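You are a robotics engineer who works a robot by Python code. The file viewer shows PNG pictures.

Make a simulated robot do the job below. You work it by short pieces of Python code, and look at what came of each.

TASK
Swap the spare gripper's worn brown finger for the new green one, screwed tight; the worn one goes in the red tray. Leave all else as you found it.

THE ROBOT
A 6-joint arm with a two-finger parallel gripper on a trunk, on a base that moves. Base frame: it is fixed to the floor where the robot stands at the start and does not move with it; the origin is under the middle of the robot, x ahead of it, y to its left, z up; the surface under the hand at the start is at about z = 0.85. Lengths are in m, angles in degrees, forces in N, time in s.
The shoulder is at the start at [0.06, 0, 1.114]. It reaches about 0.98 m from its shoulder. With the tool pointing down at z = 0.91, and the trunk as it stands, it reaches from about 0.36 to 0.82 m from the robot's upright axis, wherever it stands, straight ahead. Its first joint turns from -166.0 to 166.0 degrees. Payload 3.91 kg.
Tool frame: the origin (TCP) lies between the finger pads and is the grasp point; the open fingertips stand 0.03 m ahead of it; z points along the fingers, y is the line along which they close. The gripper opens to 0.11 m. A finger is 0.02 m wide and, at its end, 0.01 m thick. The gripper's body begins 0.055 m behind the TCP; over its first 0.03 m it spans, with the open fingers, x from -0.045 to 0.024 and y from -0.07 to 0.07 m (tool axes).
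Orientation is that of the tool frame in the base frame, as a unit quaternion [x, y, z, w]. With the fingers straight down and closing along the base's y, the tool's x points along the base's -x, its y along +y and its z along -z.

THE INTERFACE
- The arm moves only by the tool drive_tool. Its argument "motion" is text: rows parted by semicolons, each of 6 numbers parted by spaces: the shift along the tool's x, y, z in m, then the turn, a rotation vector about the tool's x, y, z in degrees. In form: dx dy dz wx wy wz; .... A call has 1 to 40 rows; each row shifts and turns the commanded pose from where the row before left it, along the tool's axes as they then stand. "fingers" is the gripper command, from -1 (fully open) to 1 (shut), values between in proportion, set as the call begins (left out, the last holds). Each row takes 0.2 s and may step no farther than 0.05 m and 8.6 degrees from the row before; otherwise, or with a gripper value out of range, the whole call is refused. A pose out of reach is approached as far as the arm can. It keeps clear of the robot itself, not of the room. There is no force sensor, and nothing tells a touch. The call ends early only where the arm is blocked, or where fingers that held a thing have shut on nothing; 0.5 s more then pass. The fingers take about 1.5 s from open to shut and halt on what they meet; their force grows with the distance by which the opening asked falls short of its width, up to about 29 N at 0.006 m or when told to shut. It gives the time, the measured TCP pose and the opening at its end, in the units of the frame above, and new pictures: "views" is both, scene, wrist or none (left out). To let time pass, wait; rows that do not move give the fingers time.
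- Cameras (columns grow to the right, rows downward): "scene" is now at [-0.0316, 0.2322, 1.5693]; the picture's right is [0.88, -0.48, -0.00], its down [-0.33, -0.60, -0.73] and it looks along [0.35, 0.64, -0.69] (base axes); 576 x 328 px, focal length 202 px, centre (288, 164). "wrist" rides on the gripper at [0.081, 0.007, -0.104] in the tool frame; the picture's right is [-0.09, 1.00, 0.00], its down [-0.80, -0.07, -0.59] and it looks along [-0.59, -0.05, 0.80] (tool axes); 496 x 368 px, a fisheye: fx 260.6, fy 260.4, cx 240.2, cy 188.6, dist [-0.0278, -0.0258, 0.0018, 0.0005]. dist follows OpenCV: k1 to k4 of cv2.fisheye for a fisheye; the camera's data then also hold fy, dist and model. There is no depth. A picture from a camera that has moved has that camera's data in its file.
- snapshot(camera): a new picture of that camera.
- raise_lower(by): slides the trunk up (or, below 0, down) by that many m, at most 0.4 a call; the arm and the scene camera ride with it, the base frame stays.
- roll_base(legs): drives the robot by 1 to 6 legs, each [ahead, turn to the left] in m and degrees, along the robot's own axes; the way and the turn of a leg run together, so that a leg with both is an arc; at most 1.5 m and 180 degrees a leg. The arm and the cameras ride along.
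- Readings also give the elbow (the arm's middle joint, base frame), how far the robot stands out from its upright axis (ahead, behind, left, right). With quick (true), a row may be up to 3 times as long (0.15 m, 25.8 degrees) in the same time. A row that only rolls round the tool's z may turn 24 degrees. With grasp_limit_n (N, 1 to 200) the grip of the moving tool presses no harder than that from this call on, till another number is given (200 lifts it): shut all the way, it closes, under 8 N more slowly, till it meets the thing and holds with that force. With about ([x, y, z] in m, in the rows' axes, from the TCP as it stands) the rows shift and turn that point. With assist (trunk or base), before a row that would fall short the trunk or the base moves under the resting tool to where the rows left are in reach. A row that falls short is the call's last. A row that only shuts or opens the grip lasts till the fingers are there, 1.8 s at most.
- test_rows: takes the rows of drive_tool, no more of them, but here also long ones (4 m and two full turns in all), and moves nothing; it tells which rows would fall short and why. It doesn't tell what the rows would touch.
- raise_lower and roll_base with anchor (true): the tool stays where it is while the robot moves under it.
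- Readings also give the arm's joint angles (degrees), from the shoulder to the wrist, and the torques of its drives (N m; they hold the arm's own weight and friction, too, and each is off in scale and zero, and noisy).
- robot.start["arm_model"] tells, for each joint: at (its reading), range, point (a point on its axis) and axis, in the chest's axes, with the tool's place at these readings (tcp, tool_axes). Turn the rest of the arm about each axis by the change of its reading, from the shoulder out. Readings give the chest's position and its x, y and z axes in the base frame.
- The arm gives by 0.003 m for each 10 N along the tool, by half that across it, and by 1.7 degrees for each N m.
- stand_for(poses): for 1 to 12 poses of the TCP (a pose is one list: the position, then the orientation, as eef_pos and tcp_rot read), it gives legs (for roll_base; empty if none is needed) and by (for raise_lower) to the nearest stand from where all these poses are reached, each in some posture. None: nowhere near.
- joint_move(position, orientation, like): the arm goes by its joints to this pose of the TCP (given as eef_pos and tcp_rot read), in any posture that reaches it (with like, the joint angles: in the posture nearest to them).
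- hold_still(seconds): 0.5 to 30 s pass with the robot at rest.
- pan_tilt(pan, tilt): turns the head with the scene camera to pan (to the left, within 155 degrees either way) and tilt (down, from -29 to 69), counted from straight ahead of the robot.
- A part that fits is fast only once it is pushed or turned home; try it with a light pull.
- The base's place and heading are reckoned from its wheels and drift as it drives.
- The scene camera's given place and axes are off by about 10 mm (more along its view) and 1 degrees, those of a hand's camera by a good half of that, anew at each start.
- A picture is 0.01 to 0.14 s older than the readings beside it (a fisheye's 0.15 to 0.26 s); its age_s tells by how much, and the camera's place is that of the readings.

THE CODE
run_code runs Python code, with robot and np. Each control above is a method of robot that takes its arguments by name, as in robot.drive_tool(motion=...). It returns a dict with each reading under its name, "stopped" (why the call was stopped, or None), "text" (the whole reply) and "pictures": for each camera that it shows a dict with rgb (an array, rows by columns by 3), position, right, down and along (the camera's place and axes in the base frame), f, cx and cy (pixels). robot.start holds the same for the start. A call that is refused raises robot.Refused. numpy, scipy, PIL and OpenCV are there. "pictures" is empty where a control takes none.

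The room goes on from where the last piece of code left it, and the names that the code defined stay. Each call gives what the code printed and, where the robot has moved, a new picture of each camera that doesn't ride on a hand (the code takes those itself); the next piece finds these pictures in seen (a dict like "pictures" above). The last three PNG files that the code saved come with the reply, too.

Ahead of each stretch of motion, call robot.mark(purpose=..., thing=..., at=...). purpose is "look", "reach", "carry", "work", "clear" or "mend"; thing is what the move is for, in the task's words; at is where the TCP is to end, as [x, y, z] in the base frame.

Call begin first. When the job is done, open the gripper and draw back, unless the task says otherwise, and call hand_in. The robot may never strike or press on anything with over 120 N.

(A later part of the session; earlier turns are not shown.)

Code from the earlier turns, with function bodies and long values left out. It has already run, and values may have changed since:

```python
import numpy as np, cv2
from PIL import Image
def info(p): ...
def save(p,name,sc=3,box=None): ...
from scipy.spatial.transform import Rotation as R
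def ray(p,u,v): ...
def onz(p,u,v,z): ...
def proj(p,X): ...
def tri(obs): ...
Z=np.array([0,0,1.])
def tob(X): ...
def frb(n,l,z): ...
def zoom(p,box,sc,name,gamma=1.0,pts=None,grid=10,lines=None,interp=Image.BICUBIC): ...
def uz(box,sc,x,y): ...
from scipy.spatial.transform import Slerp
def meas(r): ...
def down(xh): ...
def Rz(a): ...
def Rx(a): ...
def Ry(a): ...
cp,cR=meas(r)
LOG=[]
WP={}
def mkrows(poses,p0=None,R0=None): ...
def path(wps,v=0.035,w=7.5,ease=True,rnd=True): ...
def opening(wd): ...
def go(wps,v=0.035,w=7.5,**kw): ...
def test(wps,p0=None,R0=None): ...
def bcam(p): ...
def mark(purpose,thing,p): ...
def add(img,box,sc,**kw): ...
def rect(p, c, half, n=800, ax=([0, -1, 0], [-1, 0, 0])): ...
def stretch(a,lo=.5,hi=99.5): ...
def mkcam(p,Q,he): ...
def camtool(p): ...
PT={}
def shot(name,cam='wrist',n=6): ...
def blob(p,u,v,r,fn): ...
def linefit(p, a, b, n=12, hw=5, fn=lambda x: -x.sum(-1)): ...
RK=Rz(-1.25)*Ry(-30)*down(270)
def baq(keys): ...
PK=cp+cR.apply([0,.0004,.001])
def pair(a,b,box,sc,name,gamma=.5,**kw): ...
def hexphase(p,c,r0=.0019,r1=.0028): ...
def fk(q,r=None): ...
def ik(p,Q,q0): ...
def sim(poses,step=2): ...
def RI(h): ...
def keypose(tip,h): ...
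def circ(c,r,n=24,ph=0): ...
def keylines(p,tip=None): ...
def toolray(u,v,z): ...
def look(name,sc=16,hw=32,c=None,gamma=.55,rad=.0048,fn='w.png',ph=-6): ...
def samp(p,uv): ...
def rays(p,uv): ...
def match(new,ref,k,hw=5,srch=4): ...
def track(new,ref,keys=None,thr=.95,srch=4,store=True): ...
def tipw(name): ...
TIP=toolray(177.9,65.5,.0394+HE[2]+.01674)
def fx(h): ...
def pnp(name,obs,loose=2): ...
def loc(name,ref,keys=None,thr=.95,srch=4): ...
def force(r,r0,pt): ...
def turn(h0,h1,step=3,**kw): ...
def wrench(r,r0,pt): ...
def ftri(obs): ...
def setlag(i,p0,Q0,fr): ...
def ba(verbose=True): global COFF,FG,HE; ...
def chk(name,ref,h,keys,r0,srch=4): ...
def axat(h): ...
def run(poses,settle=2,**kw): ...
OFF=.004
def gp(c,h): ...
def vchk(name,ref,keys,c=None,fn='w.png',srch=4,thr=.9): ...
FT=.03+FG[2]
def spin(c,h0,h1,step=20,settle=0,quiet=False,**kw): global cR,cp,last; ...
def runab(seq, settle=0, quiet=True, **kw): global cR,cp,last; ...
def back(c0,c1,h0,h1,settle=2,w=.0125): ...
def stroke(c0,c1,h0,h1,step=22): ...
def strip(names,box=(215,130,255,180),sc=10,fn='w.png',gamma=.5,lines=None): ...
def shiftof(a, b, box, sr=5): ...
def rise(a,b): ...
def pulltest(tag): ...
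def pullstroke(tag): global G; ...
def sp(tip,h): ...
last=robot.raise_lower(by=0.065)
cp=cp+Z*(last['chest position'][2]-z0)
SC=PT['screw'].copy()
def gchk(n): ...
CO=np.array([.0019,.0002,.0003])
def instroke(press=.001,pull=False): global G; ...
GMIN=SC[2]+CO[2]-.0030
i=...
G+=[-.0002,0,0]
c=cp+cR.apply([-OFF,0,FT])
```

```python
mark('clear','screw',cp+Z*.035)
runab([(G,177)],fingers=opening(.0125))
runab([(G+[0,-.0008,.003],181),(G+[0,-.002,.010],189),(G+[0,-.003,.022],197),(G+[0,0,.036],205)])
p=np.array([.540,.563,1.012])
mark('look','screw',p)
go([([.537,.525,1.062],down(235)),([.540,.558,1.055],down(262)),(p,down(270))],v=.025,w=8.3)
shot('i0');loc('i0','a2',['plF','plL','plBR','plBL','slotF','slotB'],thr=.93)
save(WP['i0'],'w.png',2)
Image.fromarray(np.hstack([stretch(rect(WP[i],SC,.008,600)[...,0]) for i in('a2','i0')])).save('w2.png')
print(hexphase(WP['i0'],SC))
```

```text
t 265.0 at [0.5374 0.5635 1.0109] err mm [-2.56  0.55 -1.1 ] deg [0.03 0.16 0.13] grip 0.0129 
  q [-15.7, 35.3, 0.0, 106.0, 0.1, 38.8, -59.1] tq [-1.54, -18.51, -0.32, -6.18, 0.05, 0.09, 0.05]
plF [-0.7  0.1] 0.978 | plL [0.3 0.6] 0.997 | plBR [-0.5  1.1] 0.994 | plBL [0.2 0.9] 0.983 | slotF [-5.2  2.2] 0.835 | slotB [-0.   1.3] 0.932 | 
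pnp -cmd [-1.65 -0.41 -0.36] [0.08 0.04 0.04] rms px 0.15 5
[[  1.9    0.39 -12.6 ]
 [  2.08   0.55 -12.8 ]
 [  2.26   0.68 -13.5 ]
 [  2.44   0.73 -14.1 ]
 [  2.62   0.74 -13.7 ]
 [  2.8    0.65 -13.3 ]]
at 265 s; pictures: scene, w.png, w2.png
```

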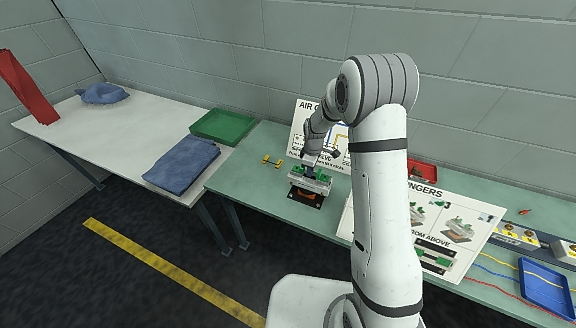

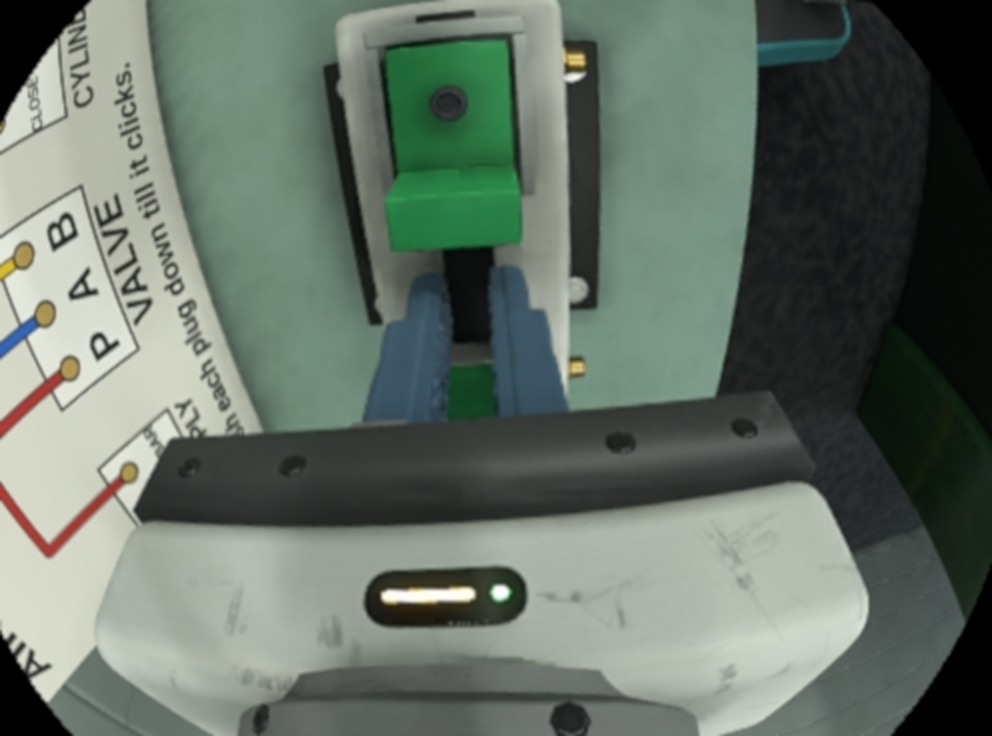

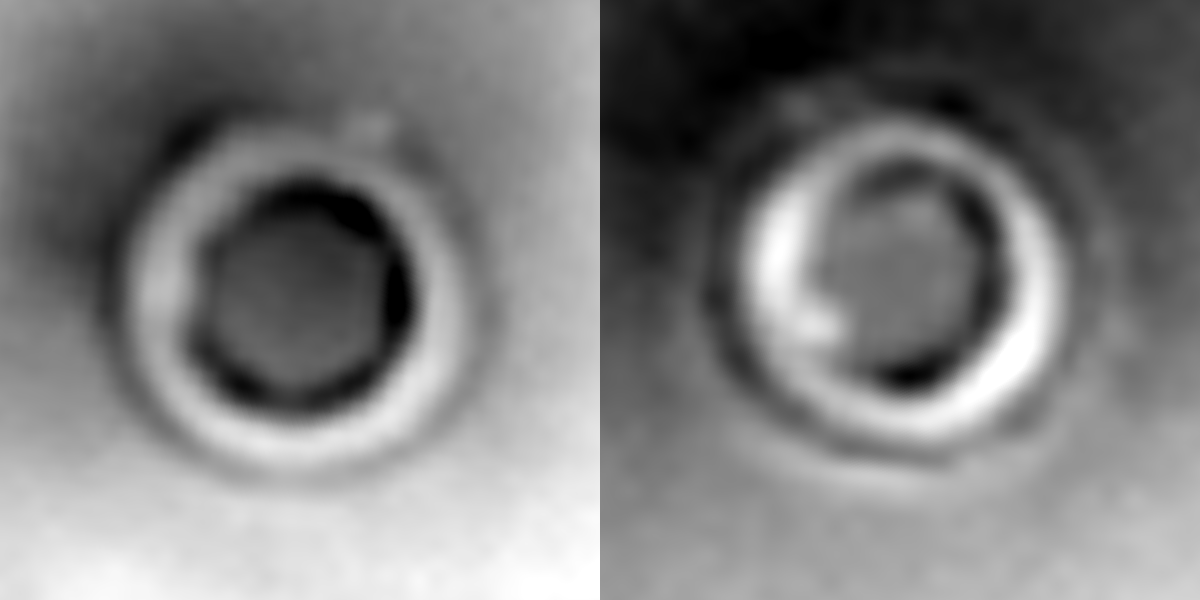

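```python
print(hexphase(WP['i0'],SC+[.0005,0,0]))
KR=['r1BR','r1BL','r1FR','r1FL','r2BR','r1FLb','d2','p2']
loc('c1','a5',KR,thr=.93)
def keyline(i,zk=None):
    zk=PT['ktip'][2] if zk is None else zk
    a,b=proj(WP[i],[[.6262,.772,zk],[.627,.797,zk]])
    o=linefit(WP[i],a,b,hw=7);X=np.array([onz(WP[i],u,v,zk) for u,v,_ in o]);c=np.polyfit(X[:,1]-.785,X[:,0],1)
    a,b=proj(WP[i],[[.637,.7556,zk],[.655,.7552,zk]])
    o=linefit(WP[i],a,b,hw=6);Y=np.array([onz(WP[i],u,v,zk) for u,v,_ in o]);d=np.polyfit(Y[:,0]-.645,Y[:,1],1)
    print(i,'long n',round(c[1],4),'ang',round(np.degrees(c[0]),1),'short l',round(d[1],4),'ang',round(-np.degrees(d[0]),1))
for i in('a5','a6','c1'):keyline(i)
mark('reach','hex key',PK)
p=PK-RK.apply([0,0,.022])+[.001,0,0]
go([([.541,.568,1.062],down(270)),([.55,.68,1.07],Ry(-8)*down(270)),([.568,.79,.99],Ry(-27)*down(270)),(p,RK)],v=.036,fingers=opening(.0085))
shot('j0');loc('j0','a5',KR,thr=.93);keyline('j0')
print((WP['j0']['T'][0]+RK.apply([0,0,.022])-WP['a6']['T'][0])*1e3)
pair('a5','j0',(160,30,280,200),6,'w.png')
```

```text
[[  1.9    0.39  -6.4 ]
 [  2.08   0.53  -7.5 ]
 [  2.26   0.54  -9.8 ]
 [  2.44   0.56 -12.7 ]
 [  2.62   0.63 -14.6 ]
 [  2.8    0.66 -15.6 ]]
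r1BR [0.  0.3] 0.991 | r1BL [-0.2  0.2] 0.999 | r1FR [-0.3  0.2] 0.996 | r1FL [-0.   0.6] 0.99 | r2BR [-0.1  0.4] 0.997 | r1FLb [-0.5  0.3] 0.977 | d2 [ 0.  -0.3] 0.998 | p2 [-0.3 -0.5] 0.991 | 
pnp -cmd [-0.91  0.19  0.01] [-0.01 -0.15  0.2 ] rms px 0.22 8
a5 long n 0.6268 ang 1.4 short l 0.7554 ang 1.1
a6 long n 0.6268 ang 0.9 short l 0.7554 ang 1.1
c1 long n 0.6265 ang 1.6 short l 0.7548 ang 1.0
t 268.1 at [0.602  0.8118 0.9028] err mm [-4.31 -0.68 -0.02] deg [0.23 0.38 0.16] grip 0.0092 
  q [-36.2, 64.4, 0.0, 70.7, -44.5, 34.1, -1.9] tq [-1.45, -26.84, -0.28, -6.76, -0.43, -0.08, 0.12]
r1BR [-1.3 -1. ] 0.989 | r1BL [-1.6 -1. ] 0.998 | r1FR [-2.8 -1.7] 0.986 | r1FL [-2.1 -1.2] 0.994 | r2BR [-1.3 -1. ] 0.996 | r1FLb [-1.8 -1.9] 0.991 | d2 [-0.7 -0.4] 0.972 | p2 [-1.6 -1.1] 0.982 | 
pnp -cmd [-2.82  0.3  -0.01] [0.14 0.29 0.03] rms px 0.21 8
j0 long n 0.6266 ang 1.6 short l 0.7549 ang 1.2
[-1.765   0.7974 -1.2158]
at 268 s; pictures: scene, w.png
```

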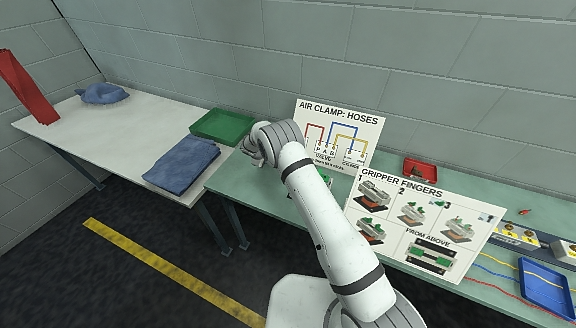

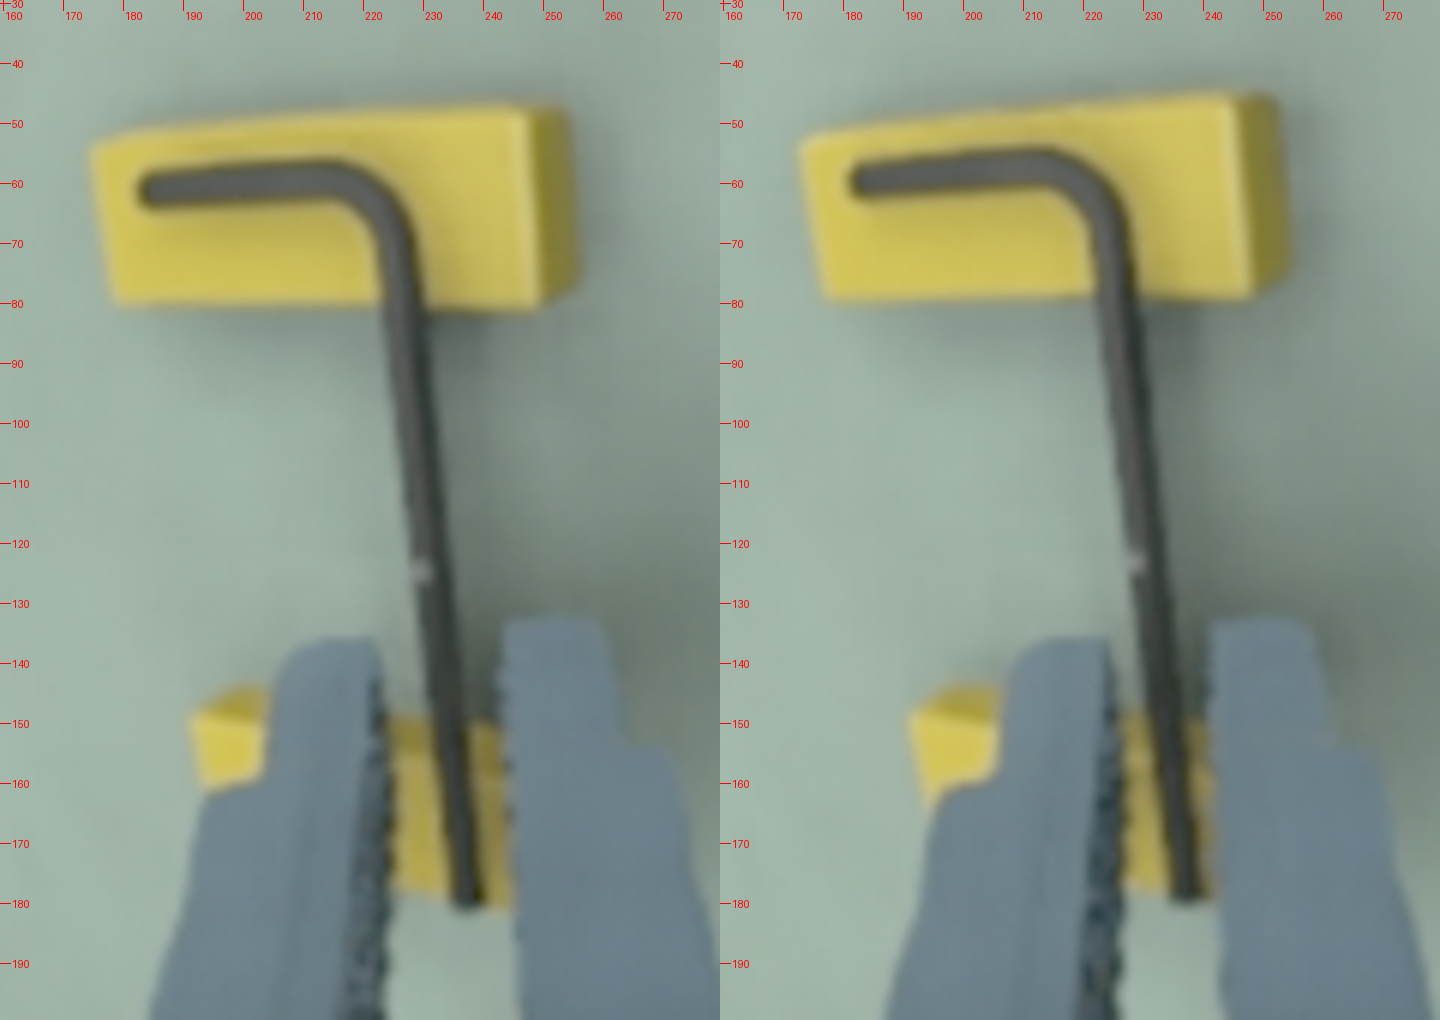

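```python
PK2=cp+RK.apply([0,0,.022])+[.0015,-.0013,.0002]
mark('reach','hex key',PK2)
go([(PK2-RK.apply([0,.0002,.001]),RK)],v=.007,settle=0)
run([(PK2,RK)]*2,fingers=1)
shot('j1')
mark('carry','hex key',keypose(SC,-38)[0])
CO=np.array([.0018,0,0])
goal=keypose(SC+CO+[0,0,.035],-38)
sl=Slerp([0,1],R.concatenate([RK,goal[1]]))
if .003<last['gripper_width']<.005:
    go([(PK2+[-.004,0,.04],RK),([.565,.785,1.04],sl(.2)),([.51,.63,1.10],sl(.62)),goal,keypose(SC+CO+[0,0,.006],-38)],v=.036,w=8.3)
    rfree=last;shot('j2');loc('j2','b1',['plF','pin','dopen','bx1','bx2','dot'],thr=.93);look('j2',ph=-13)
    F,X_=fx(-38);d=(tipw('j2')-SC)*1e3;print('tip f,x,z',np.round([d@F,d@X_,d[2]],2))
    print(shiftof('b1','j2',(195,56,235,90)),linefit(WP['j2'],(200,64.2),(210,63.5),3,7)[:,1])
    print(shiftof('a7','j1',(173,60,185,72)),shiftof('a7','j1',(208,56,235,80)))
pair('a7','j1',(160,40,280,210),6,'w2.png')
```

```text
t 269.6 at [0.6156 0.8121 0.8856] err mm [-2.91  1.17  0.67] deg [0.23 0.38 0.16] grip 0.0092 
  q [-35.3, 67.1, 0.0, 68.0, -44.4, 33.8, -2.8] tq [-1.57, -26.31, -0.2, -7.0, -0.33, 0.0, 0.11]
t 270.5 at [0.6157 0.8122 0.8851] err mm [-3.1   1.23  1.13] deg [0.29 0.29 0.17] grip 0.0041 
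  q [-35.3, 67.1, 0.0, 68.0, -44.4, 33.7, -2.7] tq [-1.68, -26.31, -0.34, -6.56, -0.29, 0.07, 0.08]
t 275.5 at [0.4842 0.4671 1.0439] err mm [-3.92 -0.08  0.32] deg [0.27 0.04 0.05] grip 0.0041 
  q [-32.5, 32.7, 0.0, 132.0, -85.1, 60.0, -107.5] tq [-1.37, -15.23, -0.32, -2.82, -0.35, 0.88, 0.13]
plF [ 0.6 -1.4] 0.997 | pin [ 0.4 -0.7] 0.989 | dopen [ 0.3 -0.5] 0.996 | bx1 [ 0.3 -0.7] 0.994 | bx2 [ 0.4 -0.6] 0.992 | 
pnp -cmd [-2.95 -0.25  0.08] [ 0.21  0.09 -0.09] rms px 0.1 5
tip f,x,z [-0.83 -0.85  6.11]
(array([0.1409, 0.0836]), np.float64(0.9901748098921307)) [64.4619 64.1119 63.7619]
(array([0.0244, 0.1704]), np.float64(0.9991399303684987)) (array([0.0437, 0.0252]), np.float64(0.9978831384747806))
at 276 s; pictures: scene, w.png, w2.png
```

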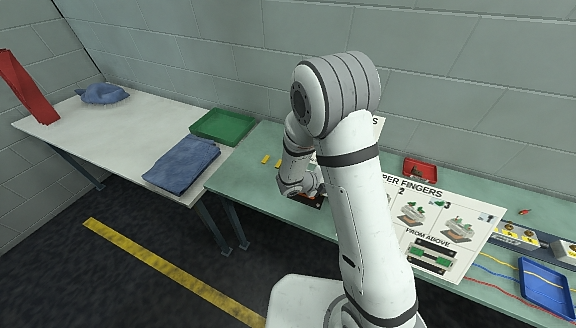

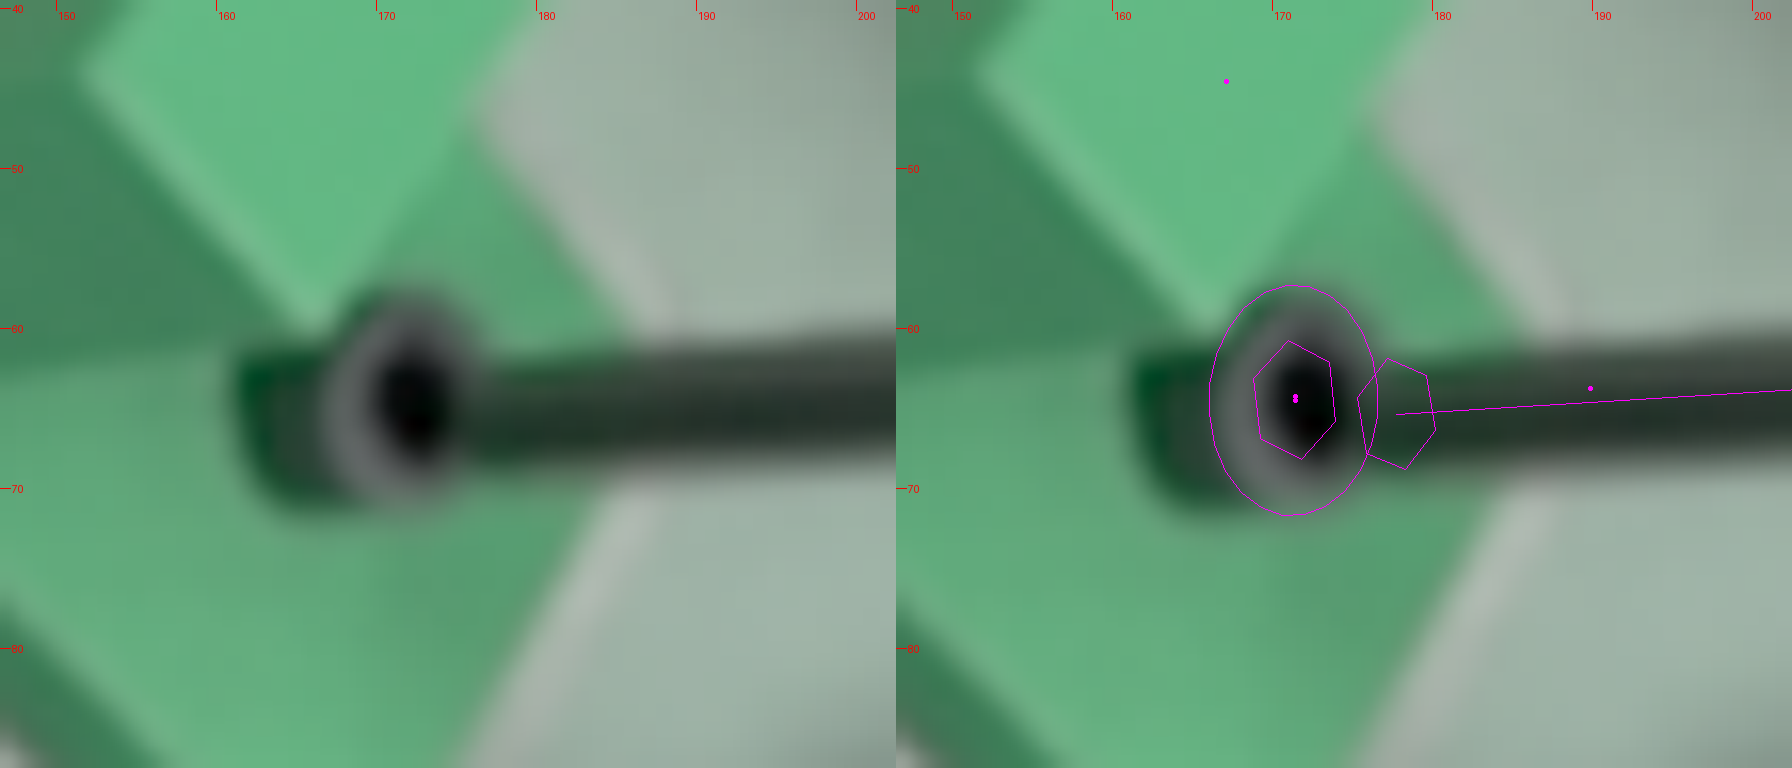

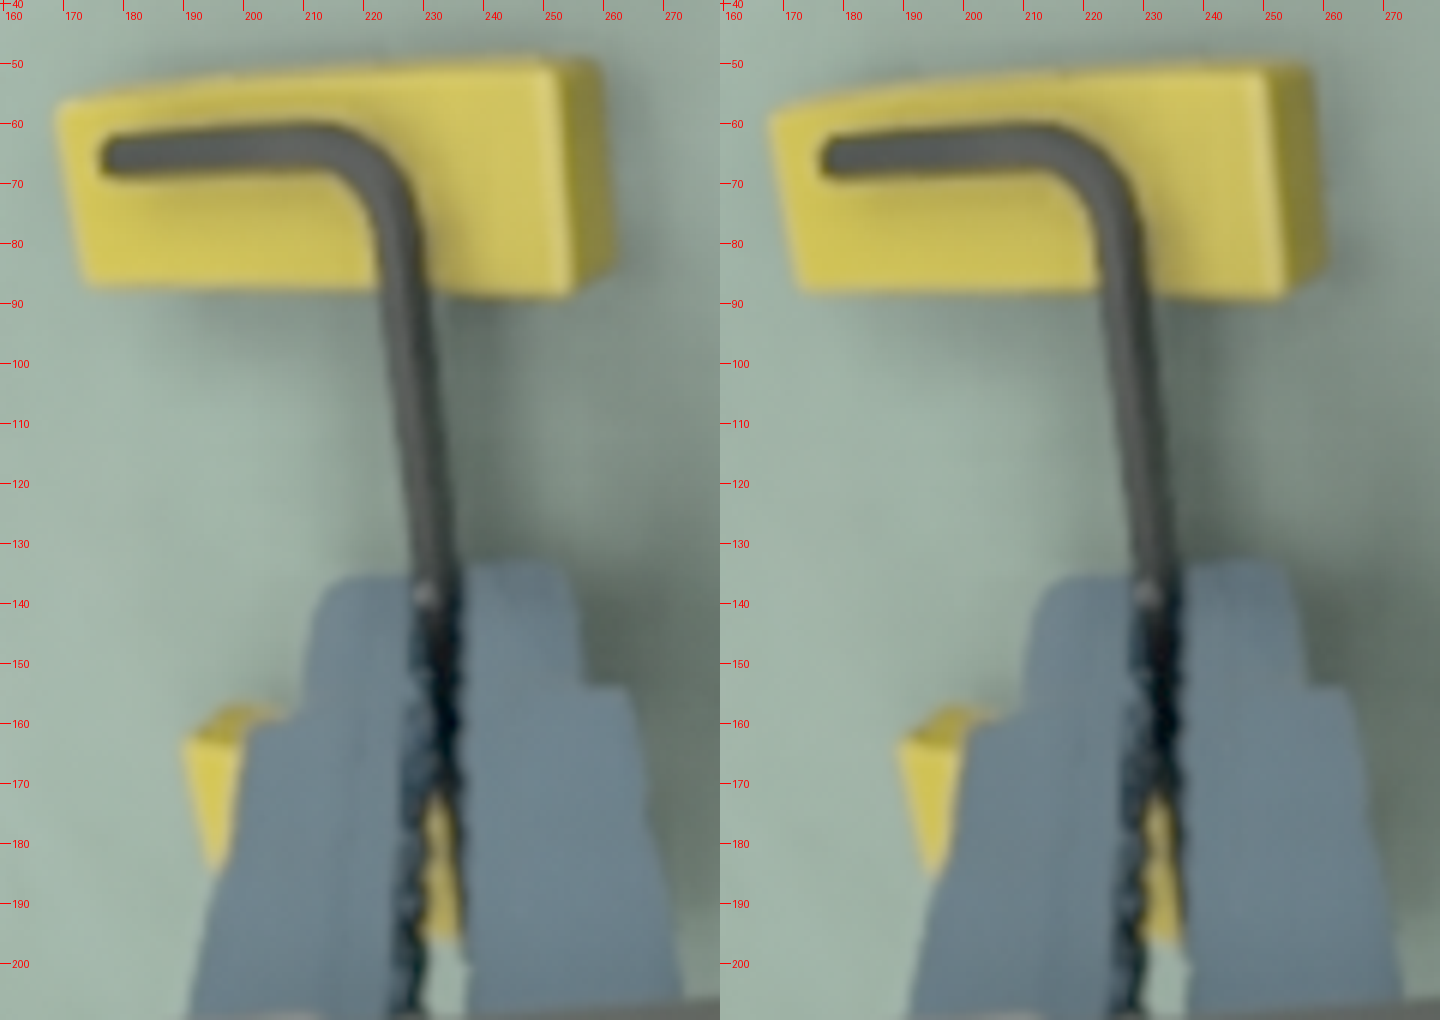

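```python
AX=cp+cR.apply(TIP)+F*.00085+X_*.00095-Z*.0108
mark('work','hex key in the screw',keypose(AX,-60)[0])
run([keypose(AX+Z*z,h) for z,h in((.009,-39),(.007,-40),(.005,-40),(.0035,-40),(.002,-40),(.001,-40),(0,-40))])
K2=['plF','pin','dopen','bx1','bx2','dot']
chk('j3','b1',-40,K2,rfree);look('j3',ph=-13)
```

```text
t 277.4 at [0.4857 0.4689 1.035 ] err mm [-2.62 -0.3   2.22] deg [ 0.31 -0.23 -0.21] grip 0.0041 
  q [-32.8, 34.7, 0.0, 130.5, -83.3, 60.6, -106.6] tq [-1.88, -14.39, -0.32, -2.85, -0.2, 0.33, -0.09]
plF [ 0.7 -1.3] 0.999 | pin [ 0.6 -1.1] 0.978 | bx1 [-0. -1.] 0.994 | bx2 [-0.1 -1.2] 0.993 | 
pnp -cmd [-2.66 -0.36  1.55] [ 0.33 -0.09 -0.14] rms px 0.2 4
tip f,x,z [ 0.42  0.35 -3.  ]
force f,x,z,Mz [ 1.08 -0.3   2.08  0.01]
at 277 s; pictures: scene, w.png
```

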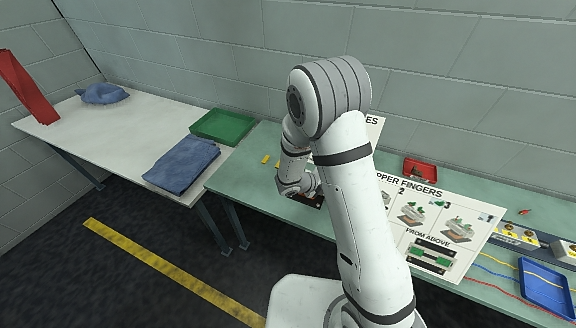

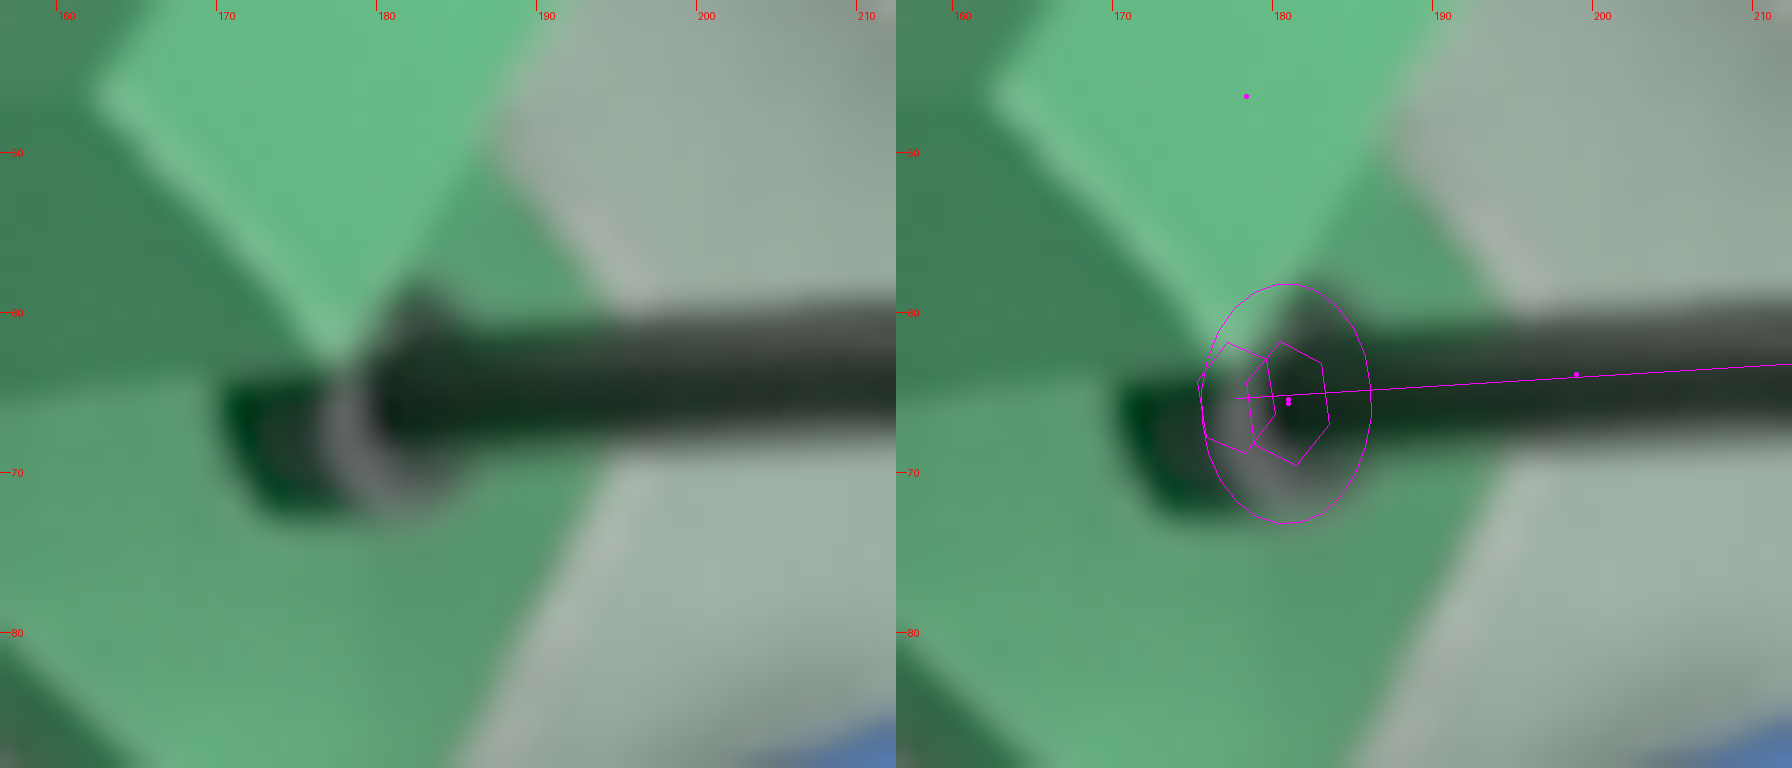

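```python
def gfeat(r):
    p,Q,pts,axs=fk(r['joint angles'],r);g=np.array([0,0,9.81]);M=Q.as_matrix()
    vec=[(1,pts[3]-pts[1]),(3,pts[5]-pts[3]),(3,np.cross(axs[3],pts[5]-pts[3])),(5,M[:,2]),(6,M[:,0]),(6,M[:,1])]
    return np.array([[axs[i]@np.cross(v,g)*(i<=j) for j,v in vec] for i in range(7)])
bad=lambda t:(32<t<38.5) or (42<t<45) or (52<t<52.6) or (60.5<t<129) or (181<t<182.3) or (188<t<262) or t>277
D=[r for _,_,r in LOG if not bad(r['clock'])]+[robot.start];FE=np.array([gfeat(r) for r in D]);TQ=np.array([r['joint torques'] for r in D]);GM={}
for i in(0,1,3,4,5,6):
    A=np.c_[FE[:,i],np.ones(len(D))];GM[i]=np.linalg.solve(A.T@A+.02*np.eye(7),A.T@TQ[:,i]);print(i,np.std(A@GM[i]-TQ[:,i]).round(3),GM[i].round(3))
def wr(r,h):
    f=gfeat(r);base={'joint torques':[np.r_[f[i],1]@GM[i] if i in GM else 0 for i in range(7)]}
    w_,sd=wrench(r,base,SC);F,X_=fx(h);print('  f,x,z,Mz',np.round([w_[:3]@F,w_[:3]@X_,w_[2],w_[3]],2),'dtq',np.round(np.array(r['joint torques'])-base['joint torques'],2))
for t,h in((35.2,-36),(36.3,-26),(37.4,-14),(44.7,-36)): wr([r for _,_,r in LOG if r['clock']==t][0],h)
AX=AX-Z*.001
def kchk(n,h):
    shot(n);wr(last,h);a,Q=camtool(WP[n]);print('  yaw lag',np.round((Q*cR.inv()).as_rotvec(degrees=True),2),'pos',np.round((a-cp)*1e3,1),'bend',shiftof('j3',n,(208,56,235,80)))
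run([keypose(AX+Z*.0004,-41)]+[keypose(AX,h) for h in(-44,-47,-50,-53,-56)])
kchk('j4',-56);pair('j3','j4',(150,30,270,210),6,'w2.png')
```

```text
0 0.232 [ 0.003  0.002 -0.002  0.062  0.081  0.015 -1.706]
1 0.372 [ 5.762  2.416 -0.036  0.093  0.005  0.006  2.112]
3 0.225 [0.    2.55  0.016 0.129 0.008 0.011 0.36 ]
4 0.045 [ 0.     0.     0.     0.118  0.002  0.003 -0.03 ]
5 0.055 [ 0.     0.     0.     0.116  0.002 -0.002  0.032]
6 0.034 [ 0.     0.     0.     0.     0.005 -0.001  0.094]
  f,x,z,Mz [ 1.15 -0.62  5.14 -0.05] dtq [-0.93  2.59 -0.41  1.04  0.19 -0.99 -0.29]
  f,x,z,Mz [-0.45 -2.79  7.35 -0.12] dtq [-0.86  3.15 -0.31  0.77 -0.2  -1.47 -0.33]
  f,x,z,Mz [ 0.82  0.15  3.85 -0.11] dtq [-0.19  1.77 -0.32  1.42  0.06 -0.91 -0.3 ]
  f,x,z,Mz [0.63 0.57 3.68 0.01] dtq [-0.25  1.91 -0.28  0.96  0.45 -0.55 -0.29]
t 279.1 at [0.4801 0.4838 1.0338] err mm [-1.85 -0.81  2.02] deg [-0.11 -0.19  0.1 ] grip 0.0041 
  q [-34.0, 38.4, 0.0, 120.7, -64.9, 67.5, -111.9] tq [-3.11, -14.88, -0.3, -3.52, -0.09, -0.54, 0.05]
  f,x,z,Mz [ 2.73 -1.77  6.19  0.31] dtq [-1.4   2.64 -0.3   0.03  0.29 -1.47 -0.09]
  yaw lag [-0.09 -0.16  0.19] pos [-3.4 -1.4  2.6] bend (array([-0.3001,  0.4207]), np.float64(0.9700629791485286))
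at 279 s; pictures: scene, w2.png
```

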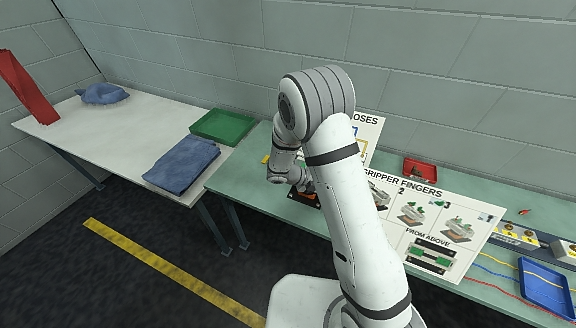

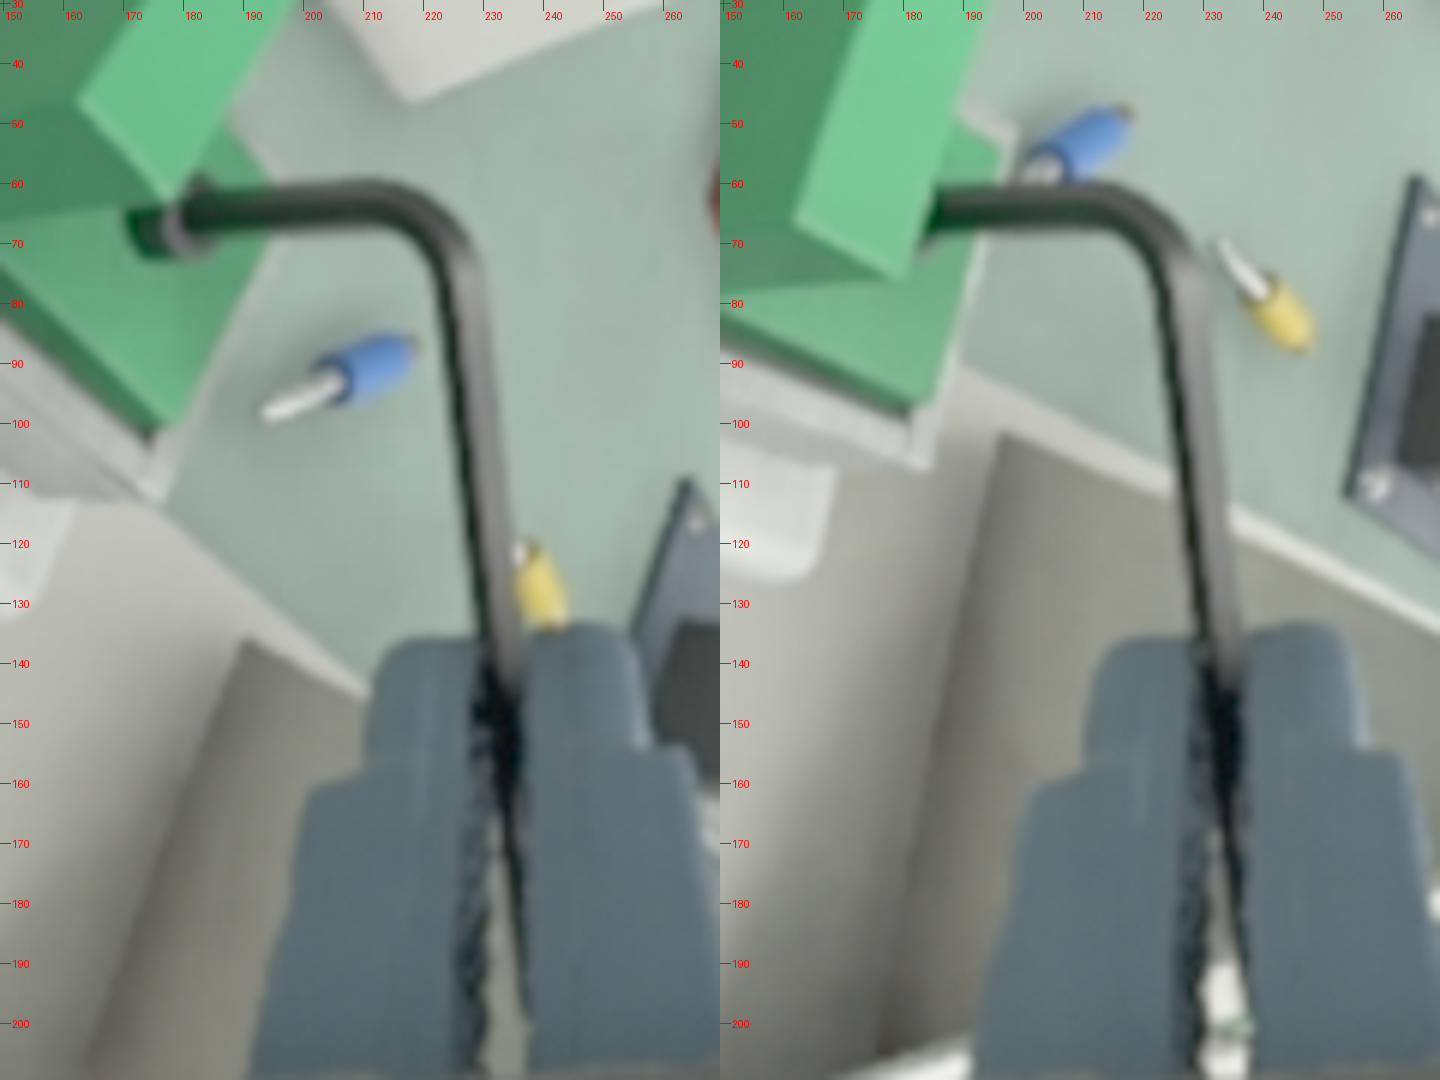

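```python
run([keypose(AX,h) for h in(-58,-60,-62)])
kchk('j5',-62);pair('j4','j5',(150,30,270,210),6,'w2.png')
```

```text
t 280.2 at [0.4786 0.4879 1.0335] err mm [-2.09 -2.83  1.72] deg [-0.38 -0.25  0.37] grip 0.0041 
  q [-33.9, 40.0, 0.0, 116.8, -59.2, 70.7, -112.9] tq [-3.63, -15.5, -0.35, -4.23, 0.11, -0.75, 0.17]
  f,x,z,Mz [ 4.3  -2.16  6.54  0.6 ] dtq [-1.92  2.7  -0.35 -0.47  0.52 -1.68  0.03]
  yaw lag [-0.36 -0.2   0.29] pos [-2.6 -1.5  2.3] bend (array([-1.0666,  0.7026]), np.float64(0.9888870963758137))
at 280 s; pictures: scene, w2.png
```

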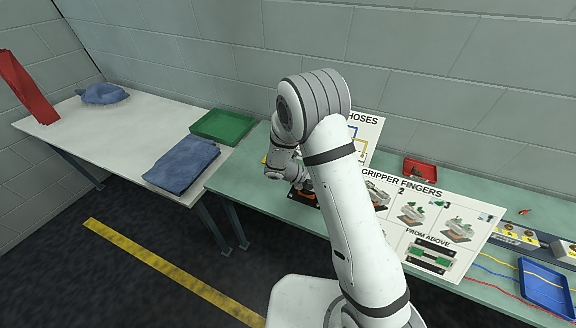

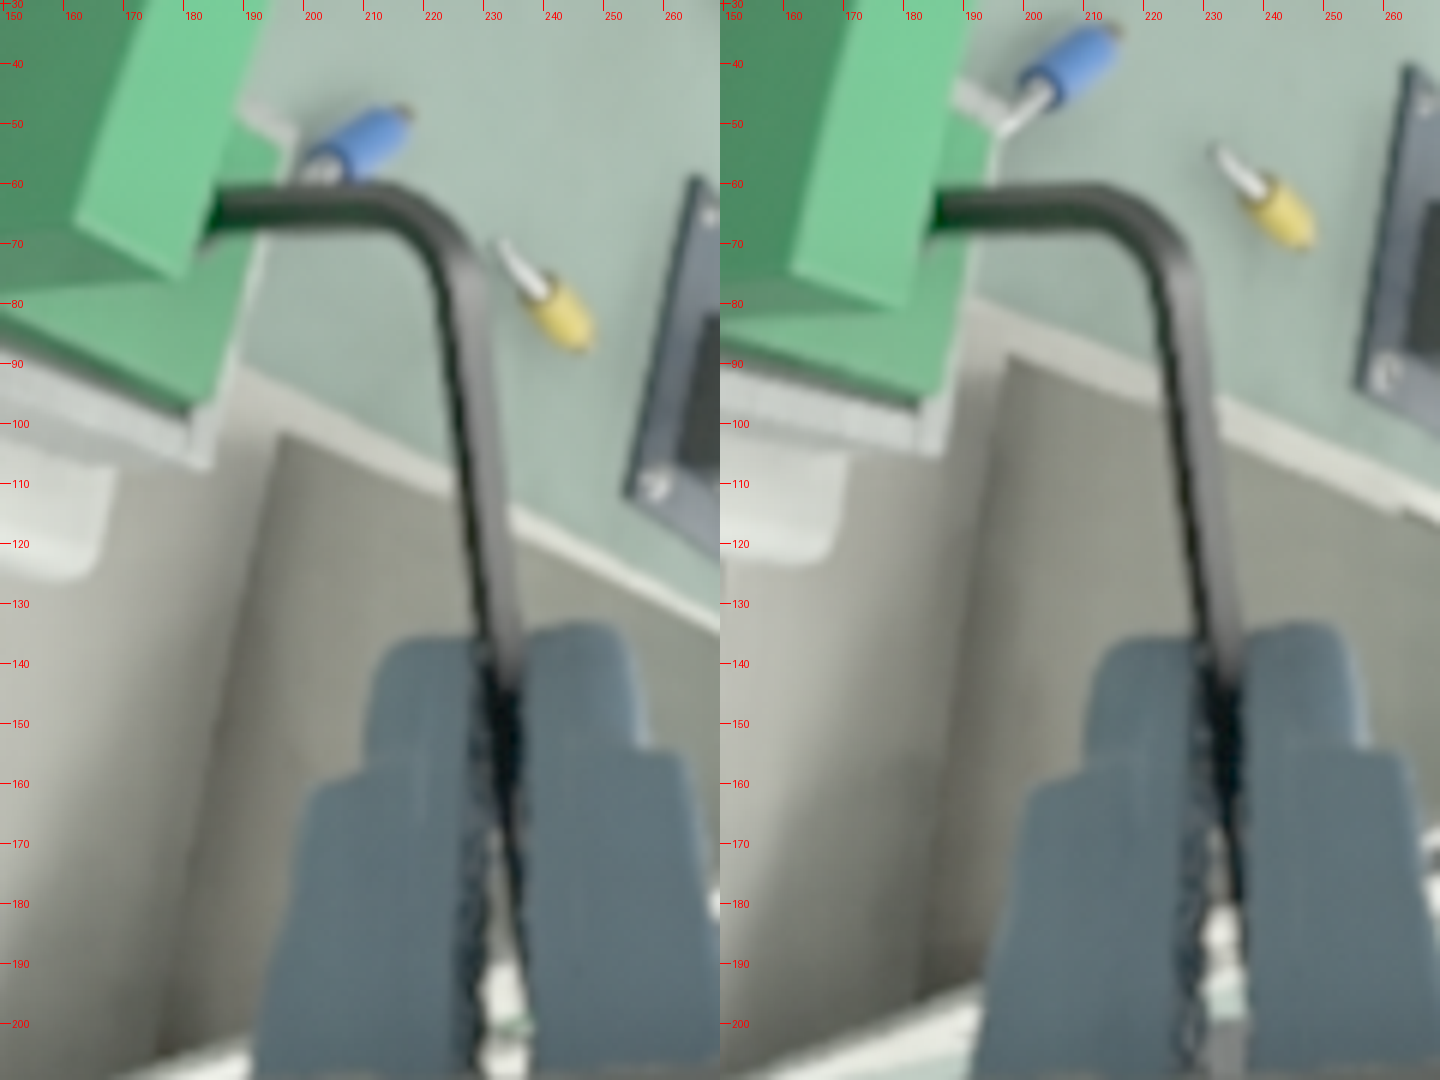

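```python
def wr6(r,h):
    f=gfeat(r);base=np.array([np.r_[f[i],1]@GM[i] if i in GM else 0 for i in range(7)]);_,_,pts,axs=fk(r['joint angles'],r);idx=[0,1,3,4,5,6]
    J=np.array([np.r_[np.cross(axs[i],SC-pts[i]),axs[i]] for i in idx]);dt=-(np.array(r['joint torques'])-base)[idx];sg=np.array([.25,.4,.25,.06,.08,.035])
    A=np.r_[J/sg[:,None],np.eye(6)[3:5]/.3];w_=np.linalg.lstsq(A,np.r_[dt/sg,0,0],rcond=None)[0];F,X_=fx(h)
    print(r['clock'],'F',np.round([w_[:3]@F,w_[:3]@X_,w_[2]],1),'M',np.round([w_[3:]@F,w_[3:]@X_,w_[5]],2),'sd Mz',np.sqrt(np.linalg.inv(A.T@A)[5,5]).round(2))
for t,h in((35.2,-36),(36.3,-26),(37.4,-14),(44.7,-36),(277.4,-40),(279.1,-56),(280.2,-62)): wr6([r for _,_,r in LOG if r['clock']==t][0],h)
strip(['j3','j4','j5'],(215,125,255,212),10,gamma=.5)
```

```text
35.2 F [ 1.7 -1.   5.4] M [0.03 0.23 0.08] sd Mz 0.18
36.3 F [-0.4 -2.7  7.5] M [-0.05  0.08 -0.15] sd Mz 0.18
37.4 F [0.5 0.2 3.6] M [ 0.03 -0.15 -0.14] sd Mz 0.18
44.7 F [ 1.1 -0.4  3.5] M [0.28 0.05 0.32] sd Mz 0.18
277.4 F [ 0.2 -1.3  3.2] M [ 0.21 -0.    0.18] sd Mz 0.17
279.1 F [ 3.  -1.3  6.6] M [-0.21  0.23  0.2 ] sd Mz 0.18
280.2 F [ 4.6 -1.7  7.1] M [-0.27  0.29  0.48] sd Mz 0.18
at 280 s; pictures: w.png
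```

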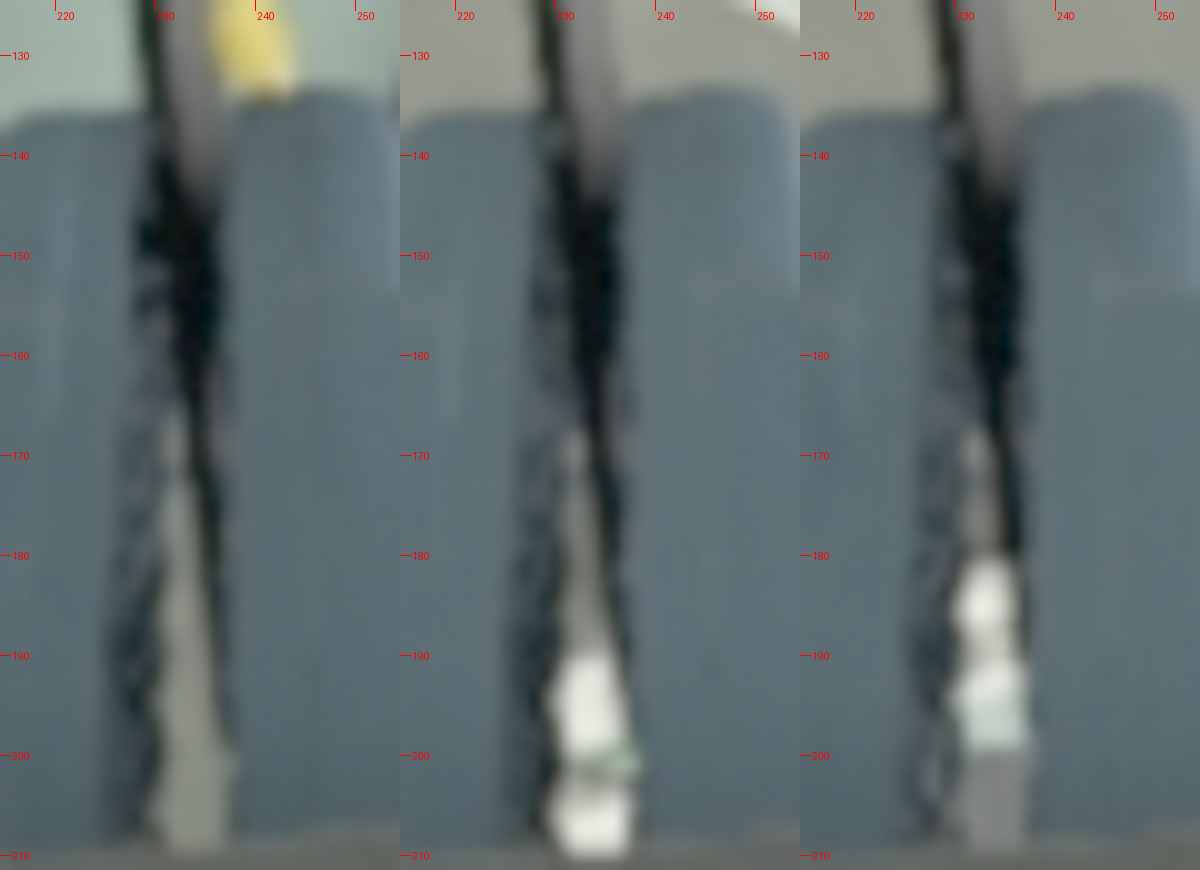

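```python
run([keypose(AX,h) for h in(-63.5,-65,-66)])
kchk('j6',-66);wr6(last,-66);pair('j5','j6',(150,30,270,210),6,'w2.png')
```

```text
t 281.3 at [0.4764 0.4931 1.0336] err mm [-3.87 -1.79  1.82] deg [-0.18 -0.15  0.24] grip 0.0041 
  q [-33.6, 40.9, 0.0, 114.3, -55.6, 72.7, -113.5] tq [-3.26, -17.06, -0.2, -4.74, 0.23, -0.16, 0.16]
  f,x,z,Mz [ 4.11 -1.07  3.92  0.6 ] dtq [-1.55  1.55 -0.2  -0.82  0.65 -1.08  0.02]
  yaw lag [-0.08 -0.11  0.18] pos [-3.4 -2.4  2.3] bend (array([-1.1439,  0.6546]), np.float64(0.9822839818453801))
281.3 F [ 4.6 -1.6  4.1] M [0.06 0.2  0.75] sd Mz 0.18
at 281 s; pictures: scene, w2.png
```

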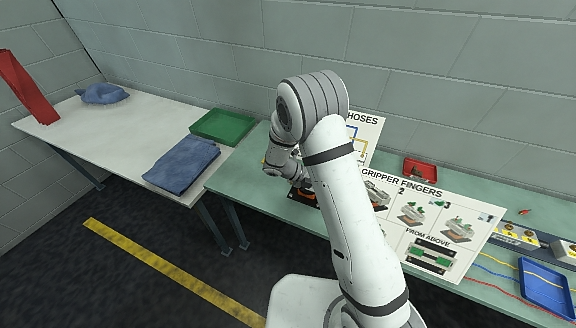

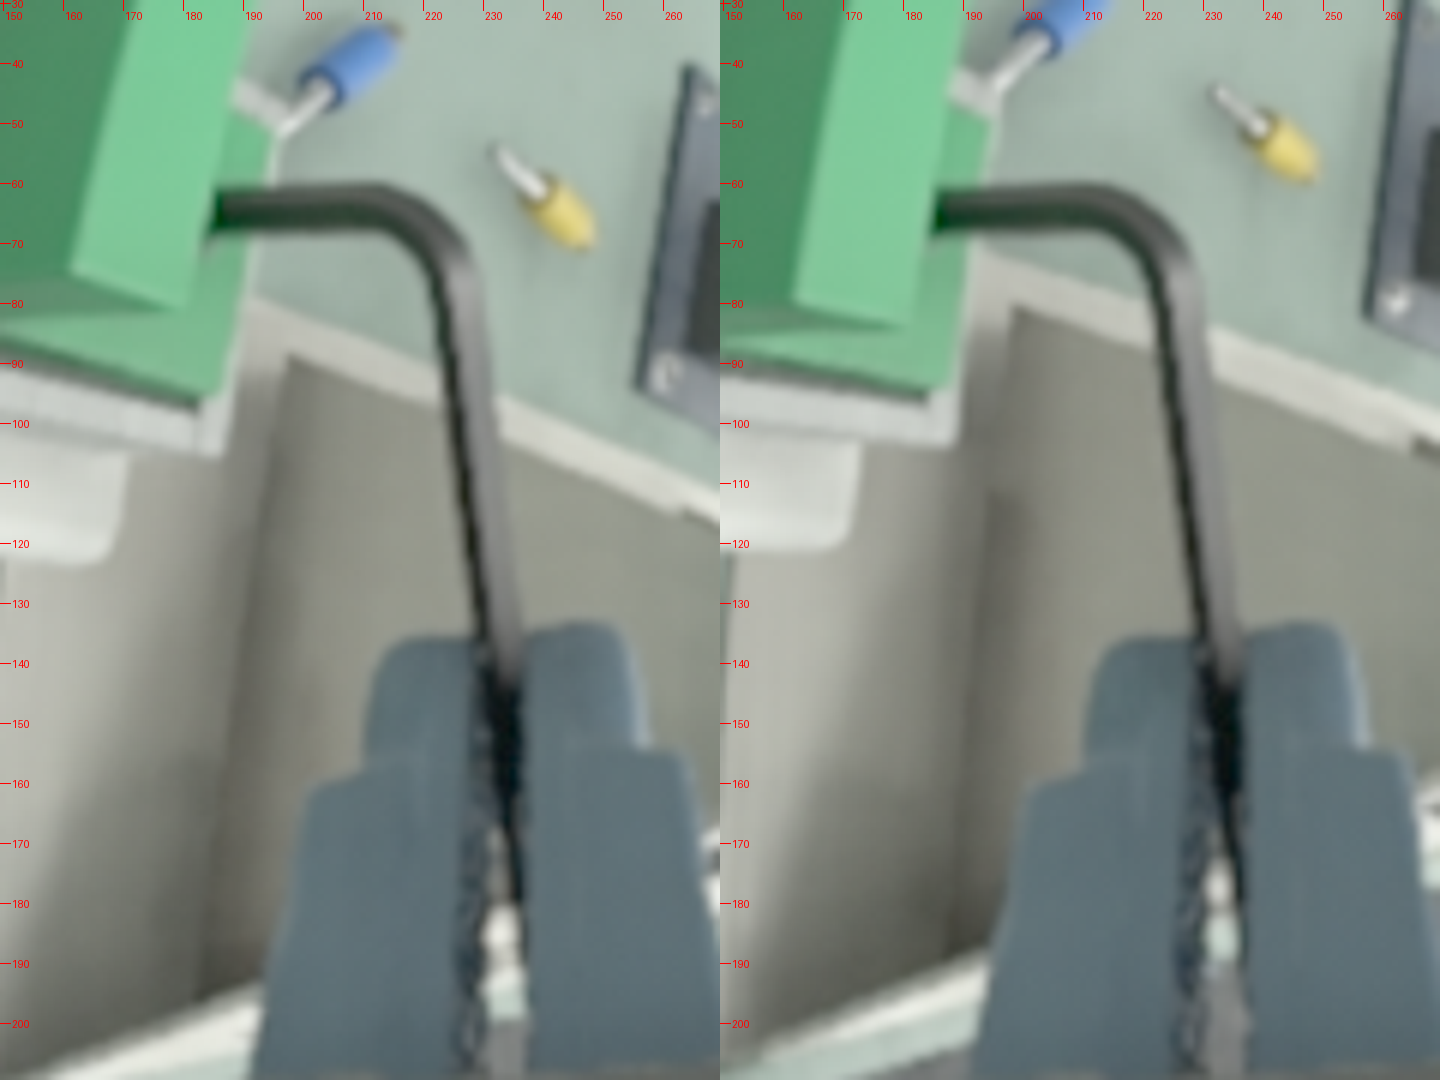

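```python
run([keypose(AX+Z*z,h) for z,h in((.0005,-63.5),(.0015,-61.5),(.004,-61),(.008,-61),(.015,-61),(.028,-61),(.042,-61))])
kchk('j7',-61)
mark('carry','hex key',PK2)
sl=Slerp([0,1],R.concatenate([RK,cR]))
if .003<last['gripper_width']<.005:
    go([([.485,.53,1.10],sl(.93)),([.51,.65,1.105],sl(.6)),([.575,.79,1.03],sl(.17)),(PK2+[-.004,0,.04],RK)],v=.04,w=8.3)
    shot('j8');strip(['j1','a8','j8'],(165,45,260,212),6,gamma=.5)
save(WP['j7'],'w2.png',2)
```

```text
t 283.2 at [0.4781 0.4895 1.0745] err mm [-2.8  -0.18  0.72] deg [-0.08 -0.2  -0.09] grip 0.0041 
  q [-33.9, 34.5, 0.0, 117.6, -58.3, 72.6, -117.2] tq [-1.6, -16.81, -0.22, -4.79, -0.52, 0.97, 0.16]
  f,x,z,Mz [-0.45 -0.5   0.39  0.04] dtq [ 0.11  0.41 -0.22 -0.37 -0.04  0.08  0.02]
  yaw lag [ 0.08 -0.21 -0.14] pos [-2.3  0.5 -0.6] bend (array([-0.8668,  0.4827]), np.float64(0.9628826906958978))
t 287.5 at [0.613  0.8112 0.9249] err mm [-1.85  0.28  0.93] deg [-0.34 -0.16 -0.06] grip 0.0041 
  q [-35.7, 62.9, 0.0, 70.1, -43.1, 35.8, -4.4] tq [-1.72, -26.82, -0.33, -7.11, -0.31, 0.04, 0.02]
at 288 s; pictures: scene, w.png, w2.png
```

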